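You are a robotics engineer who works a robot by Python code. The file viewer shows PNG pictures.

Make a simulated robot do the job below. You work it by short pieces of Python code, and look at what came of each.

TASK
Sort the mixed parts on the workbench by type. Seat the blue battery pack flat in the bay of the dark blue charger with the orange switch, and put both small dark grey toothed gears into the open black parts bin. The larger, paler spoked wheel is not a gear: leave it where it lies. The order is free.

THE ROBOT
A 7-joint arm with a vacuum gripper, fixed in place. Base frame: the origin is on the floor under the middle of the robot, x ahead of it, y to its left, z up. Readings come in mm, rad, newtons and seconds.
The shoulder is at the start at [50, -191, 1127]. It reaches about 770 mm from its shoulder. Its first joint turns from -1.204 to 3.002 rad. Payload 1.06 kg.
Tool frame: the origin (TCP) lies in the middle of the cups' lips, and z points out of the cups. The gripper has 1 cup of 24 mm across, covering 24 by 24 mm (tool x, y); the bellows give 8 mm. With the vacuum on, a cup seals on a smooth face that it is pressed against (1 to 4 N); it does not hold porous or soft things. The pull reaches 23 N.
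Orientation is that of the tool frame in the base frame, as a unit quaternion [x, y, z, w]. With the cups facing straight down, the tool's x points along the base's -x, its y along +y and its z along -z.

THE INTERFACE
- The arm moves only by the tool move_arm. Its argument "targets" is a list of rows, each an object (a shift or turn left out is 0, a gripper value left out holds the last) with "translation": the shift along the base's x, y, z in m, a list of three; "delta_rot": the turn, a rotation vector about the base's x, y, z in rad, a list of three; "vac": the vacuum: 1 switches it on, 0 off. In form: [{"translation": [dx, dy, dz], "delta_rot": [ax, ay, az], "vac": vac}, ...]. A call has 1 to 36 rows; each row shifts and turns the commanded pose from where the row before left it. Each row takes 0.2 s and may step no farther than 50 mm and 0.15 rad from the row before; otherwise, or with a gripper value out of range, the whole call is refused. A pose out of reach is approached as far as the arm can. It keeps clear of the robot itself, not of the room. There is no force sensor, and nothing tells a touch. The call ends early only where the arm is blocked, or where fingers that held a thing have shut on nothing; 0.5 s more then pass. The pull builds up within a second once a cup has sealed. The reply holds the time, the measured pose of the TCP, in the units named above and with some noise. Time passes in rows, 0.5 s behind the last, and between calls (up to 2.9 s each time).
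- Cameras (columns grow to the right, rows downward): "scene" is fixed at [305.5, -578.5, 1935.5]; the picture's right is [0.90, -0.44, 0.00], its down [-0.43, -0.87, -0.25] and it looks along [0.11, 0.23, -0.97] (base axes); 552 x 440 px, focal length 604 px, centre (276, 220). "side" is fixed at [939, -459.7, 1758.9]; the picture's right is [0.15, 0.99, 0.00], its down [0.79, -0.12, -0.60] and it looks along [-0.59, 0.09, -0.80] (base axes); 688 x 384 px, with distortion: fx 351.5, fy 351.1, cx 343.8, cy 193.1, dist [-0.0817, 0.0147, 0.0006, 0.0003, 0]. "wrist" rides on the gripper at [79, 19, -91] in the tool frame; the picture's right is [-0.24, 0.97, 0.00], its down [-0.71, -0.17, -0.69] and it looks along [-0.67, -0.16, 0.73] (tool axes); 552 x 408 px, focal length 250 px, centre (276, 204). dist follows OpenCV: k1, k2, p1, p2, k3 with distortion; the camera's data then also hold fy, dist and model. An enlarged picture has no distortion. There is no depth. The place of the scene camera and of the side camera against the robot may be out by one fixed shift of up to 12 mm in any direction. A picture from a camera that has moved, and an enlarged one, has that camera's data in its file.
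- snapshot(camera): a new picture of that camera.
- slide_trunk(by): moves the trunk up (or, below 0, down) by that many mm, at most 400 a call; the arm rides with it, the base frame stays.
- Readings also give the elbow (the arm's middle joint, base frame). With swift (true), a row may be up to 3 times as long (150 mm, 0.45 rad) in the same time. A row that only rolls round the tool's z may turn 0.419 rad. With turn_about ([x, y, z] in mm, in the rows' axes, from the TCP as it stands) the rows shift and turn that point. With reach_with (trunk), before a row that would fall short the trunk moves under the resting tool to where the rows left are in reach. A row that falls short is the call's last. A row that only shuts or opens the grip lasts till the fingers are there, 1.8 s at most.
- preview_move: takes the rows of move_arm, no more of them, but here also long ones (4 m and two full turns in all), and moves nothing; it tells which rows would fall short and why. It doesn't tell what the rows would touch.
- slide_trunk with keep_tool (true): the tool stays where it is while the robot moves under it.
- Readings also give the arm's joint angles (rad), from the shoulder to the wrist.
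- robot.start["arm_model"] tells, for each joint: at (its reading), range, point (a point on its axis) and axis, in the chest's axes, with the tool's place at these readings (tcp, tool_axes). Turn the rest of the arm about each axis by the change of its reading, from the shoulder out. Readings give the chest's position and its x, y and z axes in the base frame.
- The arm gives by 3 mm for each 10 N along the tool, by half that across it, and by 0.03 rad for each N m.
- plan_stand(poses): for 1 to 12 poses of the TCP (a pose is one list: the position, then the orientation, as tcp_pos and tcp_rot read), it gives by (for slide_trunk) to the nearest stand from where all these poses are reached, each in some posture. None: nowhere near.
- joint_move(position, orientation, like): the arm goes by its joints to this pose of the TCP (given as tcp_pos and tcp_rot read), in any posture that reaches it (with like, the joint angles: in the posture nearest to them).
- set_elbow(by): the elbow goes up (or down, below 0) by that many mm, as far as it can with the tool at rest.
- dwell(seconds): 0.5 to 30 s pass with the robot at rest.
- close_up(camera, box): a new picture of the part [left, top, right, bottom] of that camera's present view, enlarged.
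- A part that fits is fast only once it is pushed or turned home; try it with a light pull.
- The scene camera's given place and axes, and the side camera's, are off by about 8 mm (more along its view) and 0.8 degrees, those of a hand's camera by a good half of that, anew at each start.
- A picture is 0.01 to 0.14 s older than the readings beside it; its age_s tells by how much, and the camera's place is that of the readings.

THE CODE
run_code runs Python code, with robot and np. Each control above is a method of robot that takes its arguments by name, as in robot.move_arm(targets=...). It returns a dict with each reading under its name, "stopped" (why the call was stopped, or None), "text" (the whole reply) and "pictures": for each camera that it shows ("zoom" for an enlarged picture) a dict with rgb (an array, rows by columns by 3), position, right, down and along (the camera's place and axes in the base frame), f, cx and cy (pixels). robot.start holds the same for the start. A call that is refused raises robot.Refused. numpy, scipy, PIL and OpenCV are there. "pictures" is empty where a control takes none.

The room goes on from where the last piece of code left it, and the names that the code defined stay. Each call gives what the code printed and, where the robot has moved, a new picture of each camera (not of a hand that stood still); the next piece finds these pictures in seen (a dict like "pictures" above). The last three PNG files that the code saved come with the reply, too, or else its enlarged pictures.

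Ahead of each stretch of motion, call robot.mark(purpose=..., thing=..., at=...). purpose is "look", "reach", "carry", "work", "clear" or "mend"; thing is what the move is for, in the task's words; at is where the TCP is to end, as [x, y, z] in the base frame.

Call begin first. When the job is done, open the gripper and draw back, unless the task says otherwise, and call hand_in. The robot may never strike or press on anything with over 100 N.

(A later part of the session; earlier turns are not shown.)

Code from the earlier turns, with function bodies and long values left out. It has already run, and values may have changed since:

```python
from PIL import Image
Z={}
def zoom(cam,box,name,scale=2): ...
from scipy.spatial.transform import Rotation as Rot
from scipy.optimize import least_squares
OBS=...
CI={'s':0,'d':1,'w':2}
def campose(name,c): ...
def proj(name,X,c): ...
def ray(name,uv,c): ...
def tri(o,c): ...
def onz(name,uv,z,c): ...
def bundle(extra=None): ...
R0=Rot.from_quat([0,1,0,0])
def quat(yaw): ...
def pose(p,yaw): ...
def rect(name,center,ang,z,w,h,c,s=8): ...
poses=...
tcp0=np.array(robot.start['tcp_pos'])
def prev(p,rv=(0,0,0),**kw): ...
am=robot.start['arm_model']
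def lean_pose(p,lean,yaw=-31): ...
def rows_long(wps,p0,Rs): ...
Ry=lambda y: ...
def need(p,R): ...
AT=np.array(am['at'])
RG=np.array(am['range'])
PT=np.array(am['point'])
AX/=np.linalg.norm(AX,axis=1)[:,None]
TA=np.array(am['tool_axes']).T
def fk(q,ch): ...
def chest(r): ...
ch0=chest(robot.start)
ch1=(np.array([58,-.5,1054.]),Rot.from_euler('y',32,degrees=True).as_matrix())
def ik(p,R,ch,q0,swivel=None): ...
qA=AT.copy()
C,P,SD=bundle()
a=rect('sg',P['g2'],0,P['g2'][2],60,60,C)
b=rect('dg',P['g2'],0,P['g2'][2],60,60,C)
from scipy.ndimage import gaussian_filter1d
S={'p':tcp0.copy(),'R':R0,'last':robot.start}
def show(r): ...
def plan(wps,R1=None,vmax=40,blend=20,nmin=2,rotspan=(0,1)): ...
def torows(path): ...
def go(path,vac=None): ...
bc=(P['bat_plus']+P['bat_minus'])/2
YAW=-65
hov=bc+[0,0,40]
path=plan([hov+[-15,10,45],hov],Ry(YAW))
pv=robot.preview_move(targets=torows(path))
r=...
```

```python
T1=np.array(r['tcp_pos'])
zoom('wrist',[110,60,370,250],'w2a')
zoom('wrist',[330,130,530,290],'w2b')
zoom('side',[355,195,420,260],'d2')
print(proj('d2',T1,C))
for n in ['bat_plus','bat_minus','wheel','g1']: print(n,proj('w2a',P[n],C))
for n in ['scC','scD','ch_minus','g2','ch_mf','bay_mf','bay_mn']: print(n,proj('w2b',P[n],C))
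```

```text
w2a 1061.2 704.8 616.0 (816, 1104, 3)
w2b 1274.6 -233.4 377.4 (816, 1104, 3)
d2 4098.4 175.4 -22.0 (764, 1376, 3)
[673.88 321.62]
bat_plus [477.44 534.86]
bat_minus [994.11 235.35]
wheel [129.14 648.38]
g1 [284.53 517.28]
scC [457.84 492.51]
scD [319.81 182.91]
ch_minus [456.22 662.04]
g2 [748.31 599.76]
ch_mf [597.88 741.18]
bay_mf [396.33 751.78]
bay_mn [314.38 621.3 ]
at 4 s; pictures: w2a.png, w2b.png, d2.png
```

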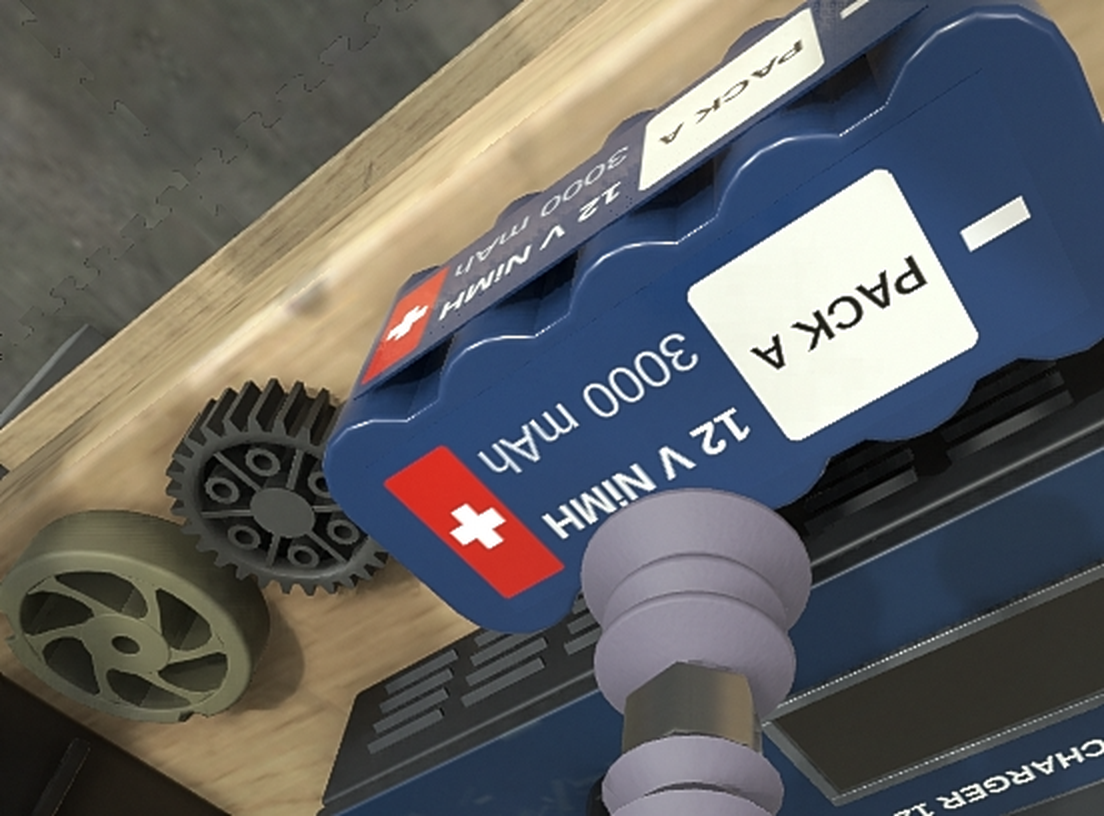

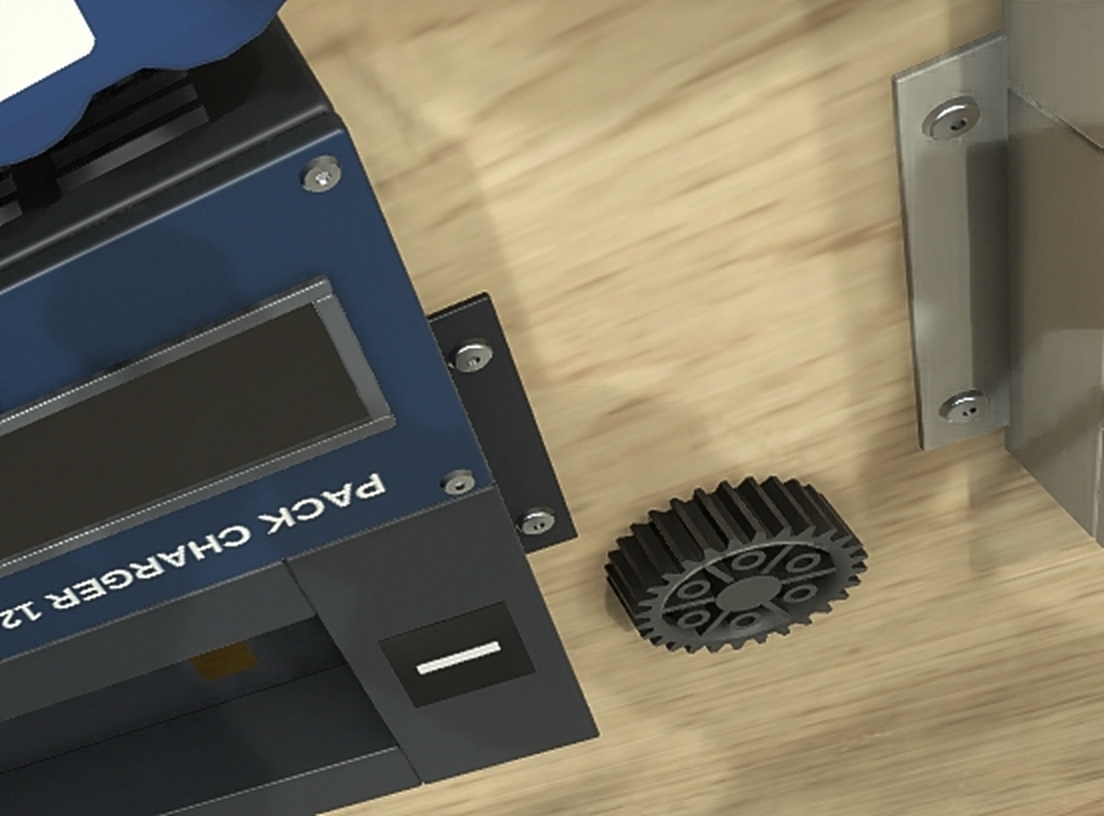

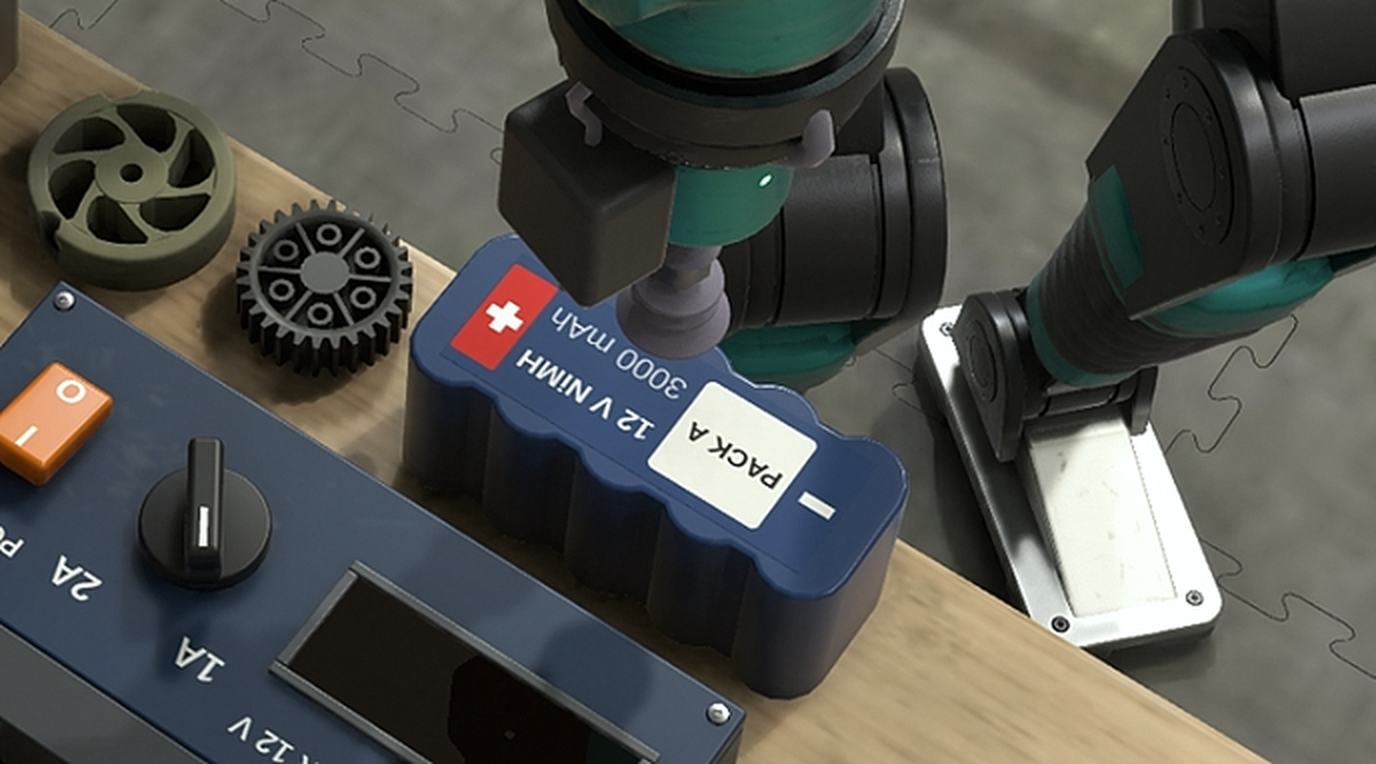

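```python
def add(view,d):
    for n,uv in d.items(): OBS.setdefault(n,{})[view]=uv
add('w2a',dict(bat_plus=(477,526),bat_minus=(996,223),wheel=(125,644),g1=(284,512),bat_r1=(443,445),bat_r2=(564,570),bat_r3=(505,600),bat_r4=(384,482)))
add('w2b',dict(scC=(458,483),scD=(322,175),ch_minus=(459,657),g2=(749,594),ch_mf=(598,736),bay_mf=(397,747),bay_mn=(317,615),cc_fl1=(924,451),cc_fl2=(894,79)))
CUP=[('d2',T1,[(616,312),(730,312),(673,359)]),('dh',tcp0,[(565,625),(666,628),(617,659)]),('sh',tcp0,[(941,540),(868,610),(920,590)]),('wcup',tcp0,[(390,200),(545,82),(704,205)]),('w2a',T1,[(581,575),(696,490),(811,577)])]
STOP={'wb':0,'wc':0,'wn':0,'wcup':0,'w2a':1,'w2b':1}
NS=12
def campose(name,c):
    p=Z[name]; i=CI[name[0]]
    R=np.array([p['right'],p['down'],p['along']]).T
    d=c[6*i:6*i+6]
    if name in STOP and len(c)>22: k=22+6*STOP[name]; d=d+c[k:k+6]
    pos=np.array(p['position'])+R@d[:3]+(c[18:21] if i<2 else 0)
    return pos,R@Rot.from_rotvec(d[3:]).as_matrix()
def bundle():
    names=list(OBS); ns=max(STOP.values())+1; nc=22+6*ns
    x0=np.concatenate([np.zeros(nc)]+[tri(OBS[n],np.zeros(21)) for n in names])
    sig=np.array([4,4,7]+[.008]*3+[4,4,7]+[.008]*3+[2.5,2.5,4]+[.005]*3+[6,6,6]+[.5]+([.3]*3+[.0015]*3)*ns)
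    def res(x):
        c=x[:nc];P=dict(zip(names,x[nc:].reshape(-1,3)))
        r=[c/sig]; cp={}
        for n in names:
            for k,uv in OBS[n].items():
                if k not in cp: cp[k]=campose(k,c)
                v=(P[n]-cp[k][0])@cp[k][1];p=Z[k]
                r.append((np.array([p['cx'],p['cy']])+p['f']*v[:2]/v[2]-uv)/(5 if n.startswith('bin') else 1.2))
        for grp in (['bay_pn','bay_pf','bay_mf','bay_mn','ch_mf','ch_pf','ch_plus','ch_minus'],['g1','g2'],['bat_plus','bat_minus','bat_r1','bat_r2','bat_r3','bat_r4']):
            z=np.array([P[g][2] for g in grp]); r.append((z-z.mean())/0.3)
        for k,T,uvs in CUP:
            r.append([(np.linalg.norm((onz(k,uv,T[2]+.4,c)-T)[:2])-12.3-c[21])/.4 for uv in uvs])
        return np.concatenate(r)
    s=least_squares(res,x0,x_scale='jac')
    cov=np.linalg.inv(s.jac.T@s.jac); sd=np.sqrt(np.diag(cov))
    print('cost',2*s.cost,len(s.fun)-len(x0))
    return s.x[:nc],dict(zip(names,s.x[nc:].reshape(-1,3))),dict(zip(names,sd[nc:].reshape(-1,3)))
C,P,SD=bundle()
print(C[:18].reshape(3,6)*[1,1,1,57.3,57.3,57.3],C[18:22],C[22:].reshape(-1,6)*[1,1,1,57.3,57.3,57.3])
for n in ['bat_plus','bat_minus','bay_pn','bay_pf','bay_mf','bay_mn','au1p','g1','g2','cc_fl1']: print(n,P[n],SD[n])
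bc=(P['bat_plus']+P['bat_minus'])/2; d=P['bat_minus']-P['bat_plus']; ba=np.arctan2(d[1],d[0]); print(bc,np.degrees(ba))
yc=np.mean([P[k] for k in ['bay_pn','bay_pf','bay_mf','bay_mn']],0); d=P['bay_mf']+P['bay_mn']-P['bay_pf']-P['bay_pn']; ya=np.arctan2(d[1],d[0]); print(yc,np.degrees(ya))
S['p']=T1.copy()
print(robot.preview_move(targets=torows([(bc-[0,0,4],S['R']),(bc+[0,0,80],S['R']),(np.r_[yc[:2],1030],S['R']),(np.r_[yc[:2],960],S['R'])]))['text'])
```

```text
cost 97.73624369776944 158
[[-2.24 -2.16 -0.84  0.19 -0.72  0.75]
 [-1.81  0.39  4.55 -0.15 -0.55  0.17]
 [ 0.59  1.06  5.45  0.18 -0.02 -0.23]] [-4.42  2.48 -1.36  0.17] [[-0.22  0.17  0.27 -0.02 -0.07 -0.06]
 [ 0.23 -0.15 -0.24  0.04  0.07  0.04]]
bat_plus [ 443.58 -318.83  950.11] [0.27 0.26 0.45]
bat_minus [ 502.79 -259.43  950.01] [0.26 0.27 0.45]
bay_pn [ 505.46 -462.84  939.43] [0.5  0.4  0.61]
bay_pf [ 543.09 -500.35  939.44] [0.57 0.44 0.62]
bay_mf [ 627.74 -415.25  939.2 ] [0.45 0.49 0.6 ]
bay_mn [ 590.13 -377.44  939.48] [0.39 0.42 0.57]
au1p [ 550.02 -480.09  917.77] [0.54 0.44 0.74]
g1 [ 402.45 -353.25  912.97] [0.36 0.36 0.57]
g2 [ 699.98 -384.16  913.23] [0.47 0.58 0.62]
cc_fl1 [ 719.3  -349.4   901.05] [0.47 0.6  0.68]
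[ 473.19 -289.13  950.06] 45.09360297975901
[ 566.6  -438.97  939.39] 45.195970079981535
every row is in reach
at 4 s; pictures: scene, wrist, side
```

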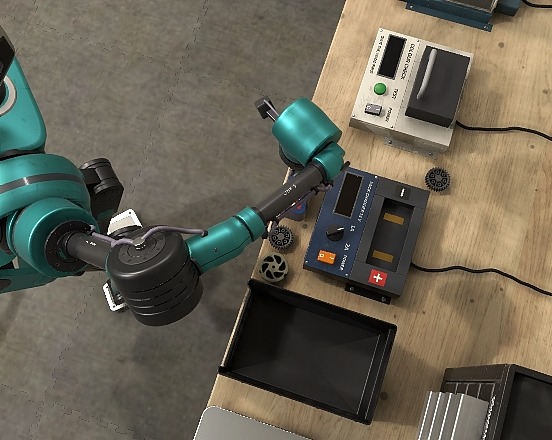

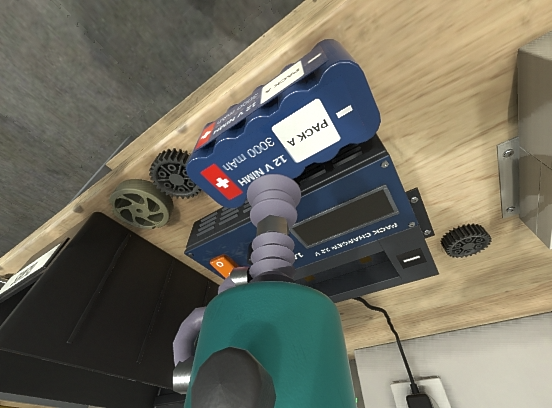

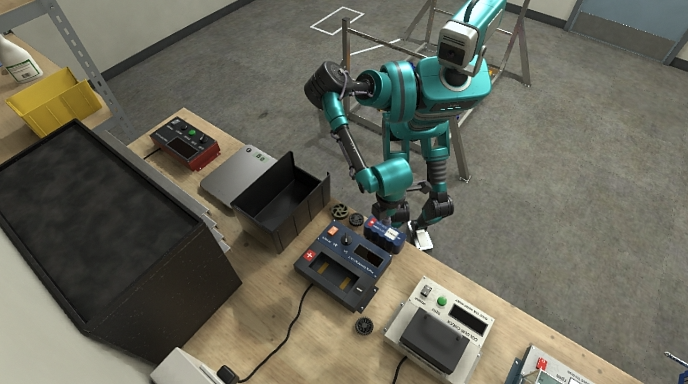

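```python
gp=bc+[-.2,-.2,-5]
robot.mark(purpose='reach',thing='blue battery pack',at=[float(a) for a in gp])
path=[(np.r_[gp[:2],z],S['R']) for z in (979,964,954,948,gp[2])]
r=go(path,vac={3:1})
zoom('wrist',[150,70,450,320],'w3')
```

```text
t 5.3 stopped None tcp [473.7, -288.9, 948.4] cmd [ 472.99 -289.33  945.06] roterr deg [ 0.04 -0.16 -0.19]
t: 5.3
tcp_pos: [473.7, -288.9, 948.4]
tcp_rot: [0.539, 0.843, 0.001, 0.001]
joint angles: [-0.23, 2.346, 0.421, 1.538, -0.956, 1.192, -1.716]
elbow: [230.6, -401.2, 1218.6]
joints allow a turn about the tool's z of: [4.887, -1.396]
trunk travel left (down, up): [-368.0, 125.0]
chest position: [45.1, -0.8, 1082.2]
chest axes: [[0.8808, -0.0001, -0.4735], [0.0, 1.0, -0.0001], [0.4735, 0.0001, 0.8808]]
w3 815.8 473.6 437.4 (816, 1104, 3)
at 5 s; pictures: scene, wrist, side, w3.png
```

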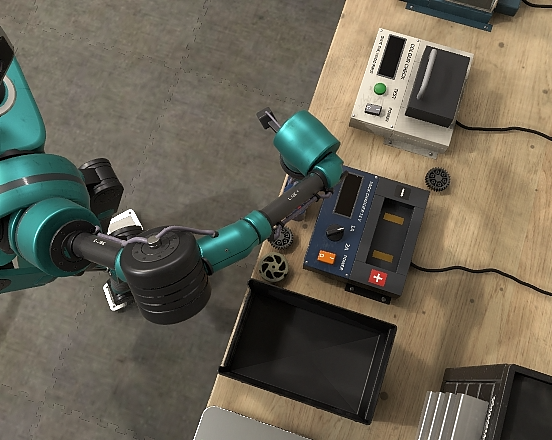

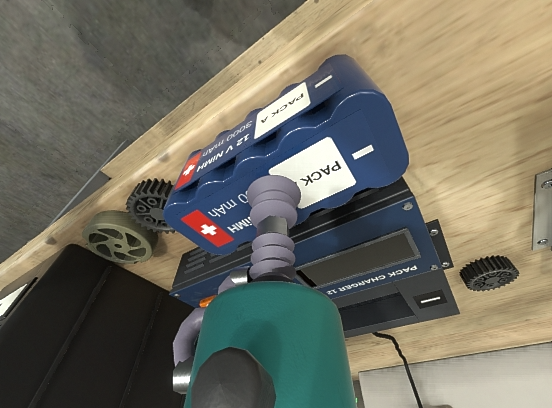

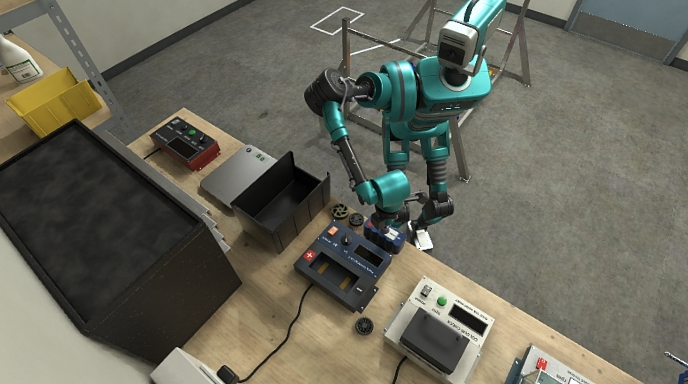

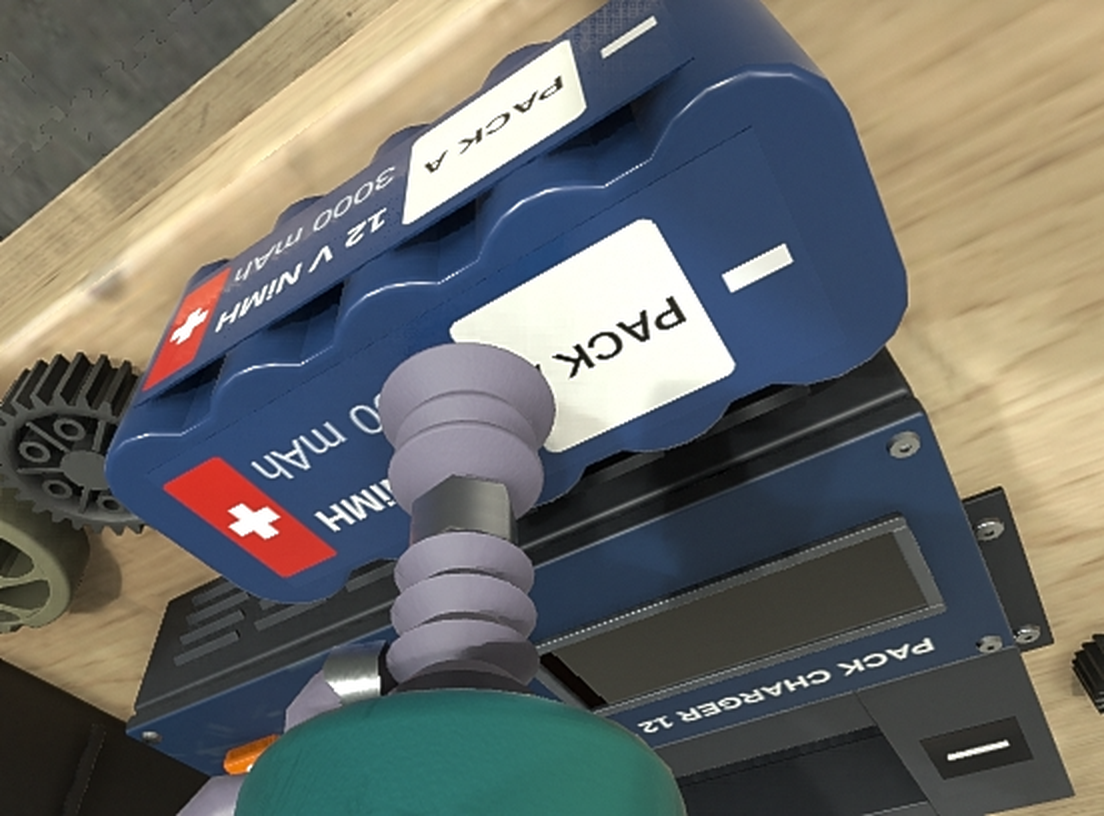

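```python
print(r.keys())
print('knob',tri(dict(sc=(365,433),dc=(697,189)),C))
T3=np.array(r['tcp_pos'])
seat=np.r_[yc[:2],967.5]
robot.mark(purpose='carry',thing='blue battery pack',at=[float(a) for a in seat])
p0=S['p'].copy()
pre=[(p0+[0,0,1],S['R']),(p0+[0,0,3],S['R'])]
S['p']=p0+[0,0,3]
path=pre+plan([np.r_[p0[:2],1035],np.r_[yc[:2],1035],np.r_[yc[:2],1002]],vmax=28,blend=14)
S['p']=p0
pv=robot.preview_move(targets=torows(path)); print(len(path),pv['text'])
if 'every row' in pv['text']: r=go(path)
zoom('wrist',[150,70,450,320],'w4')
zoom('side',[290,215,400,315],'d4')
zoom('scene',[320,155,465,305],'s4')
```

```text
dict_keys(['stopped', 'text', 't', 'tcp_pos', 'tcp_rot', 'joint angles', 'elbow', "joints allow a turn about the tool's z of", 'trunk travel left (down, up)', 'chest position', 'chest axes', 'pictures'])
knob [ 492.35 -396.1   958.65]
15 every row is in reach
t 8.9 stopped None tcp [568.0, -440.5, 1001.6] cmd [ 566.6  -438.97 1002.  ] roterr deg [-0.13  0.22 -0.25]
t: 8.9
tcp_pos: [568.0, -440.5, 1001.6]
tcp_rot: [0.539, 0.842, -0.002, -0.001]
joint angles: [-0.606, 2.482, 0.438, 0.471, -0.684, 1.578, -2.41]
elbow: [294.6, -365.6, 1161.1]
joints allow a turn about the tool's z of: [5.411, -0.524]
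trunk travel left (down, up): [-368.0, 125.0]
chest position: [47.0, -0.4, 1081.5]
chest axes: [[0.8803, 0.0001, -0.4744], [0.0, 1.0, 0.0003], [0.4744, -0.0002, 0.8803]]
w4 815.8 473.6 437.4 (816, 1104, 3)
d4 2647.2 678.8 -165.0 (764, 1376, 3)
s4 3546.0 -131.4 381.4 (880, 1104, 3)
at 9 s; pictures: scene, wrist, side, w4.png, d4.png, s4.png
```

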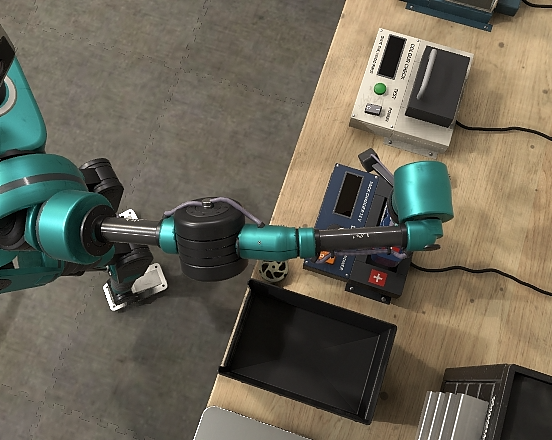

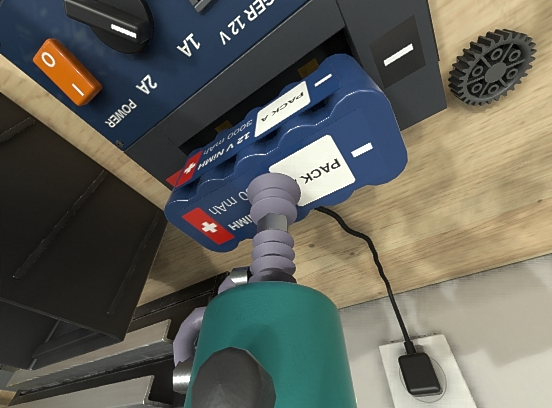

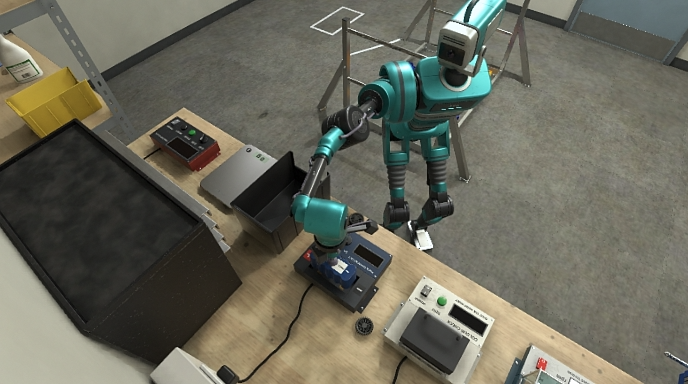

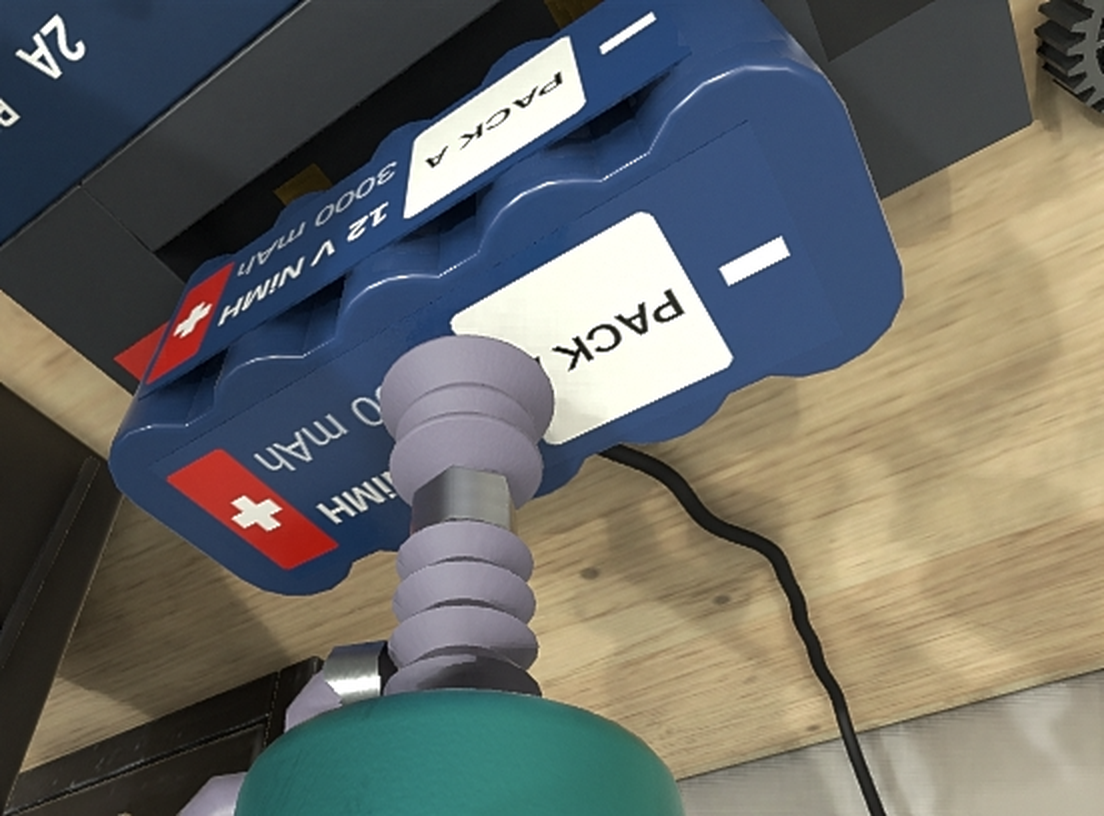

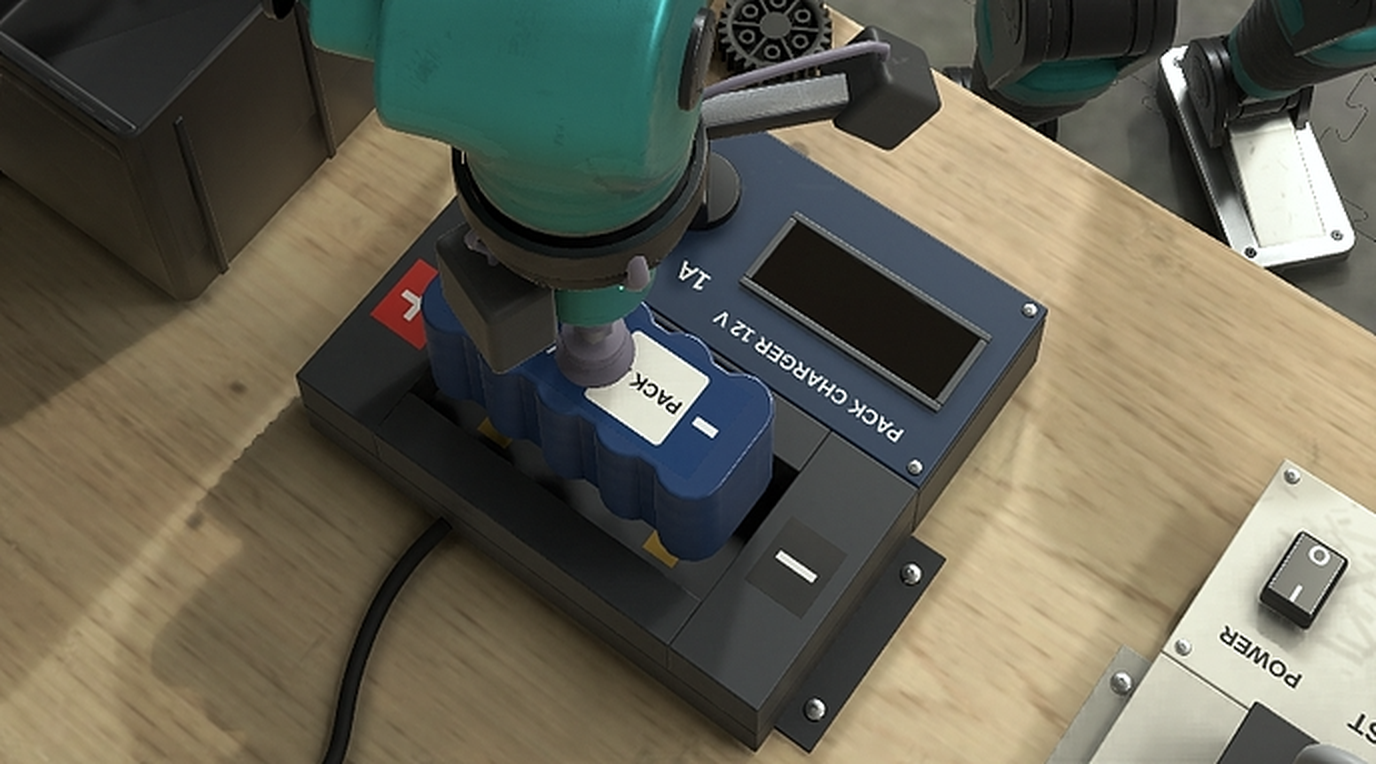

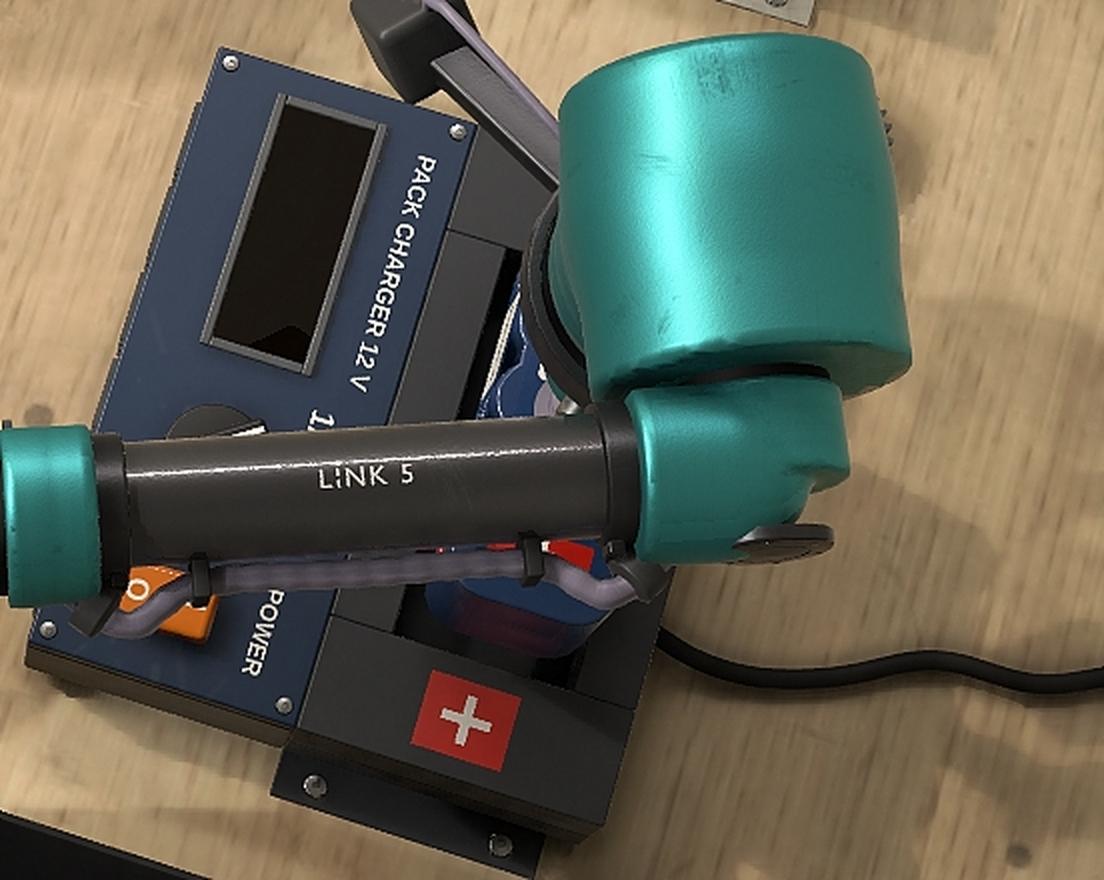

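```python
print('check bay_pn',proj('w4',P['bay_pn'],C),(154,251),'ch_mf',proj('w4',P['ch_mf'],C),(1033,123))
print(onz('w4',(154,251),939.4,C)-P['bay_pn'],onz('w4',(1033,123),939.4,C)-P['ch_mf'])
m=tri(dict(w4=(755,261),d4=(705,427)),C); print('minus',m)
pl=onz('w4',(256,513),m[2],C); print('plus',pl,np.linalg.norm(m-pl),np.degrees(np.arctan2(*(m-pl)[1::-1])))
cb=(m+pl)/2-[.2,.2,0]; print('centre',cb,'offset',cb-yc)
print('before lift',onz('w3',(758,268),950,C),onz('w3',(253,521),950,C))
```

```text
check bay_pn [158.55 249.1 ] (154, 251) ch_mf [1035.43  119.36] (1033, 123)
[-0.94 -0.64 -0.03] [-0.09 -0.66  0.08]
minus [ 596.85 -409.55 1000.22]
plus [ 537.22 -469.65 1000.22] 84.66273247566627 45.230869486684945
centre [ 566.84 -439.8  1000.22] offset [ 0.23 -0.83 60.83]
before lift [ 503.19 -259.16  950.  ] [ 443.95 -318.38  950.  ]
at 9 s; pictures: none, as the robot has not moved
```

```python
xy=S['p'][:2]+[-.5,.5]
robot.mark(purpose='carry',thing='blue battery pack',at=[float(xy[0]),float(xy[1]),967.0])
r=go([(np.r_[xy,z],S['R']) for z in (997,990,982,975,970,966.5,964)])
zoom('wrist',[100,20,500,320],'w5')
zoom('side',[290,215,400,315],'d5')
zoom('scene',[320,155,465,305],'s5')
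```

```text
t 10.4 stopped None tcp [565.6, -439.2, 968.5] cmd [ 566.1  -438.47  964.  ] roterr deg [ 0.07 -0.32 -0.25]
t: 10.4
tcp_pos: [565.6, -439.2, 968.5]
tcp_rot: [0.539, 0.842, 0.002, 0.002]
joint angles: [-0.618, 2.445, 0.442, 0.574, -0.698, 1.478, -2.375]
elbow: [291.8, -376.2, 1155.6]
joints allow a turn about the tool's z of: [5.411, -0.524]
trunk travel left (down, up): [-368.0, 125.0]
chest position: [45.4, -0.1, 1082.1]
chest axes: [[0.8807, -0.0001, -0.4737], [0.0, 1.0, -0.0001], [0.4737, 0.0001, 0.8807]]
w5 679.8 486.8 500.4 (816, 1104, 3)
d5 2647.2 678.8 -165.0 (764, 1376, 3)
s5 3546.0 -131.4 381.4 (880, 1104, 3)
at 10 s; pictures: scene, wrist, side, w5.png, d5.png, s5.png
```

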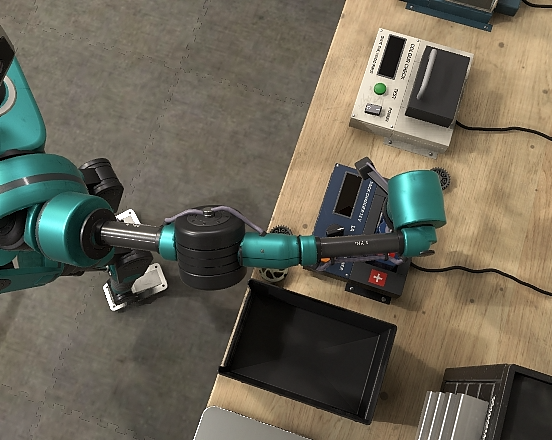

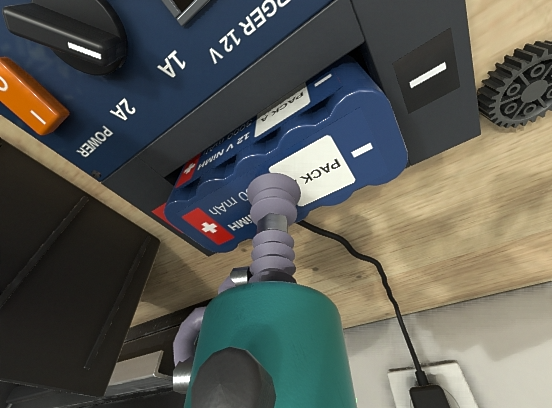

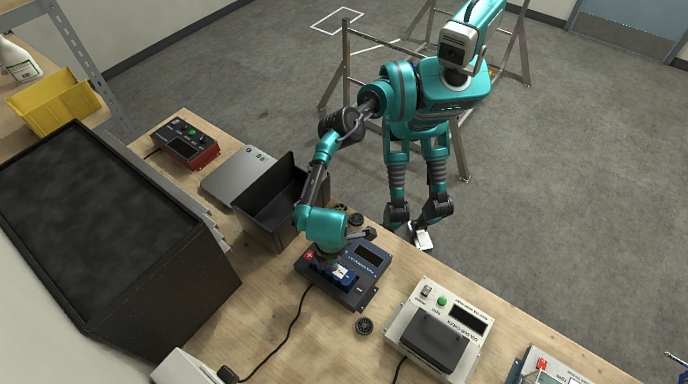

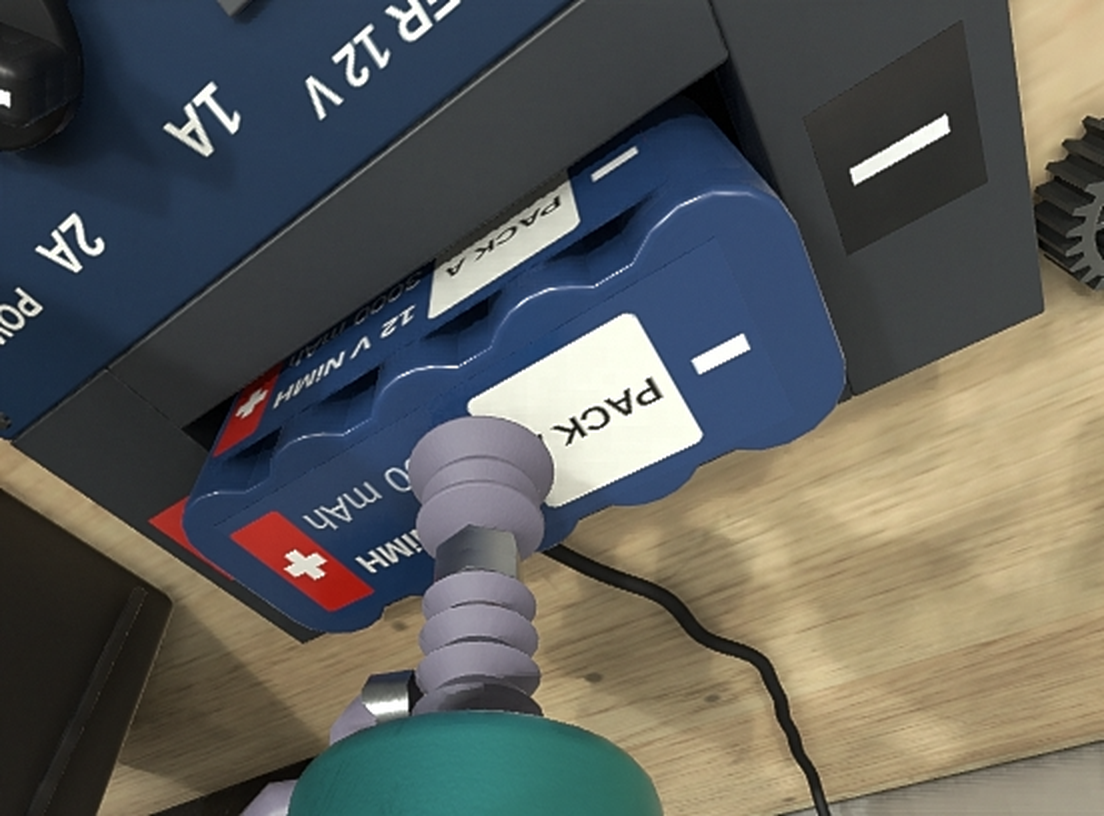

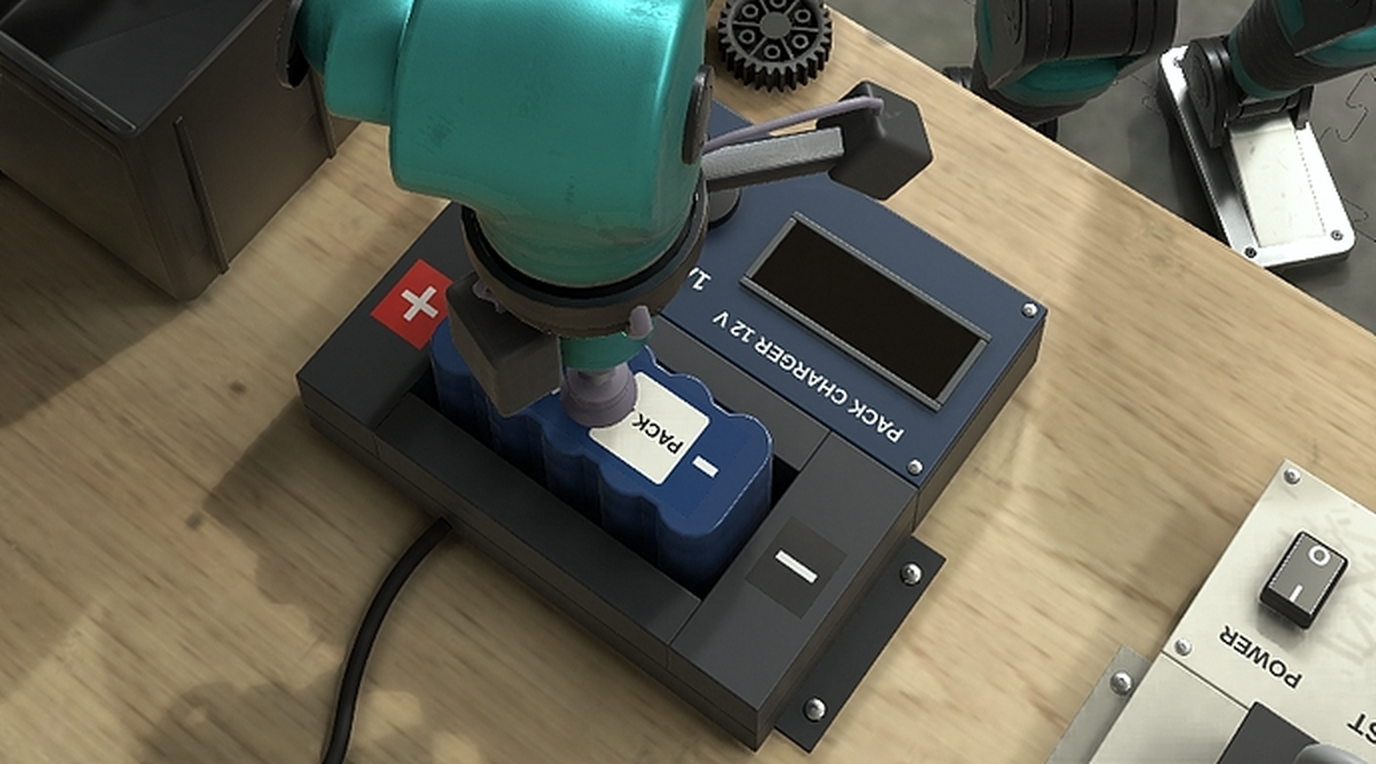

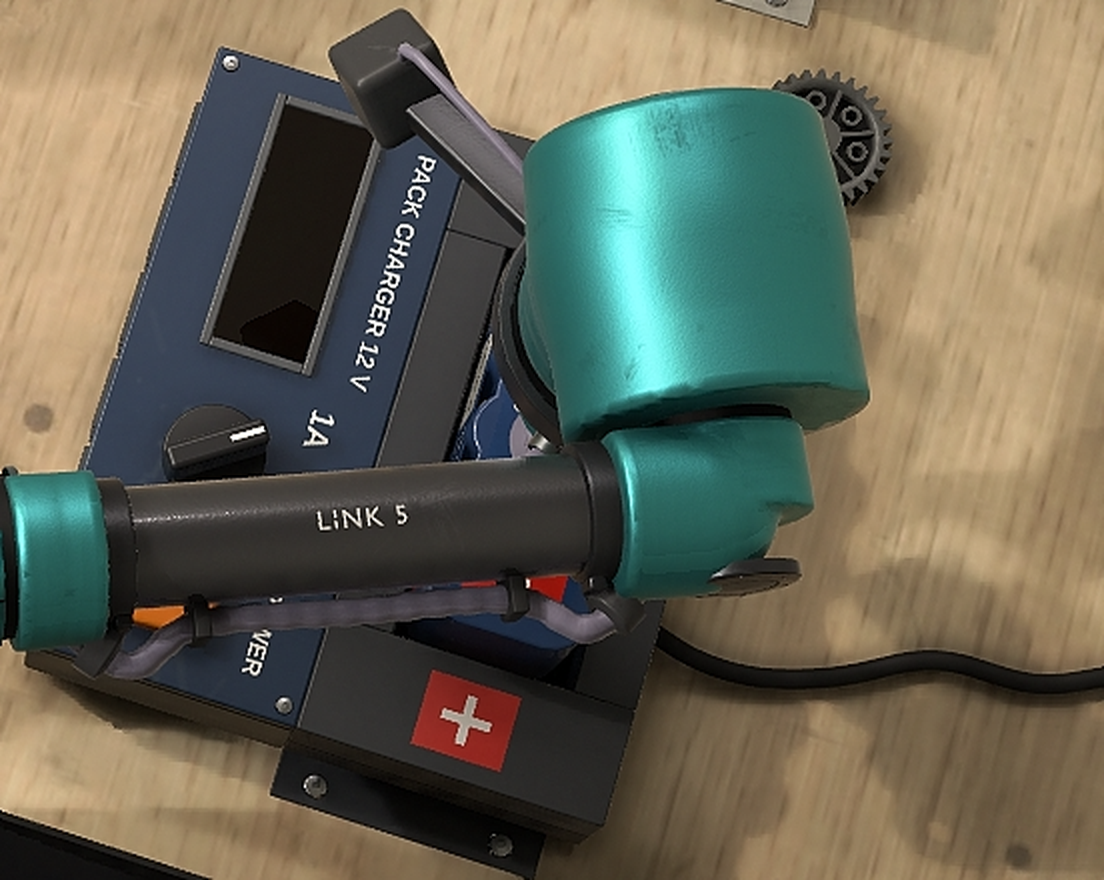

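```python
chn=(np.array([47.0,-.2,1081.4]),Rot.from_euler('y',np.arcsin(.4743)).as_matrix())
def RL(lean,yaw=YAW,az=0):
    a=np.radians(az); return Rot.from_rotvec(np.array([np.sin(a),-np.cos(a),0])*np.radians(lean))*Ry(yaw)
def ik2(p,R,q0,q2):
    Rm=R.as_matrix()
    def f(q):
        a,b,js=fk(q,chn); return np.r_[a-p,200*Rot.from_matrix(b@Rm.T).as_rotvec(),500*(q[1]-q2),.01*(q-q0)]
    s=least_squares(f,q0); return s.x,np.linalg.norm(s.fun[:3]),fk(s.x,chn)[2][3]
qn=np.array(r['joint angles']); print(fk(qn,chest(r))[0],fk(qn,chest(r))[2][3])
g2=P['g2']
for lean in (30,32,34,35,36,37,38,40):
    R=RL(lean); p=g2+[-2,0,12*np.sin(np.radians(lean))]
    t=robot.preview_move(targets=torows([(S['p']+[0,0,35],S['R']),(np.array([670,-390,985.]),RL(lean-4)),(p+[0,0,20],R),(p,R)]))['text']
    print(lean,t[:130]); print('   ',[(round(e,1),el.round()) for q,e,el in (ik2(p,R,qn,q2) for q2 in (2.565,2.53))])
print(P['bin_nl'])
# tool dimensions from the start picture of the side camera
def ony(name,uv,y):
    p,d=ray(name,uv,C); return p+d*(y-p[1])/d[1]
def onx(name,uv,x):
    p,d=ray(name,uv,C); return p+d*(x-p[0])/d[0]
print('box bottom',ony('dh',(712,520),tcp0[1])-tcp0,'fitting',onx('dh',(585,495),tcp0[0])-tcp0,'hose',onx('dh',(540,440),tcp0[0])-tcp0)
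zoom('scene',[150,180,290,310],'se')
zoom('side',[290,95,390,200],'de')
```

```text
[ 564.76 -438.78  969.8 ] [ 288.96 -375.59 1155.43]
30 every row is in reach
    [(np.float64(0.0), array([ 328., -341., 1092.])), (np.float64(1.0), array([ 328., -342., 1074.]))]
32 every row is in reach
    [(np.float64(0.0), array([ 322., -346., 1112.])), (np.float64(0.0), array([ 322., -350., 1099.]))]
34 every row is in reach
    [(np.float64(0.0), array([ 318., -348., 1125.])), (np.float64(0.0), array([ 317., -354., 1114.]))]
35 every row is in reach
    [(np.float64(0.0), array([ 317., -349., 1130.])), (np.float64(0.0), array([ 315., -355., 1120.]))]
36 every row is in reach
    [(np.float64(0.0), array([ 315., -350., 1134.])), (np.float64(0.0), array([ 314., -356., 1125.]))]
37 every row is in reach
    [(np.float64(0.0), array([ 314., -351., 1138.])), (np.float64(0.0), array([ 312., -357., 1130.]))]
38 every row is in reach
    [(np.float64(0.0), array([ 312., -351., 1142.])), (np.float64(0.0), array([ 311., -357., 1134.]))]
40 every row is in reach
    [(np.float64(0.0), array([ 310., -352., 1148.])), (np.float64(0.0), array([ 308., -359., 1141.]))]
[ 318.65 -414.71 1025.3 ]
box bottom [40.13 -0.   55.99] fitting [  0.   -14.7   38.66] hose [  0.   -28.34  54.2 ]
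se 4091.6 931.0 270.8 (880, 1104, 3)
de 2534.0 715.6 714.2 (764, 1376, 3)
at 10 s; pictures: scene, wrist, side, se.png, de.png
```

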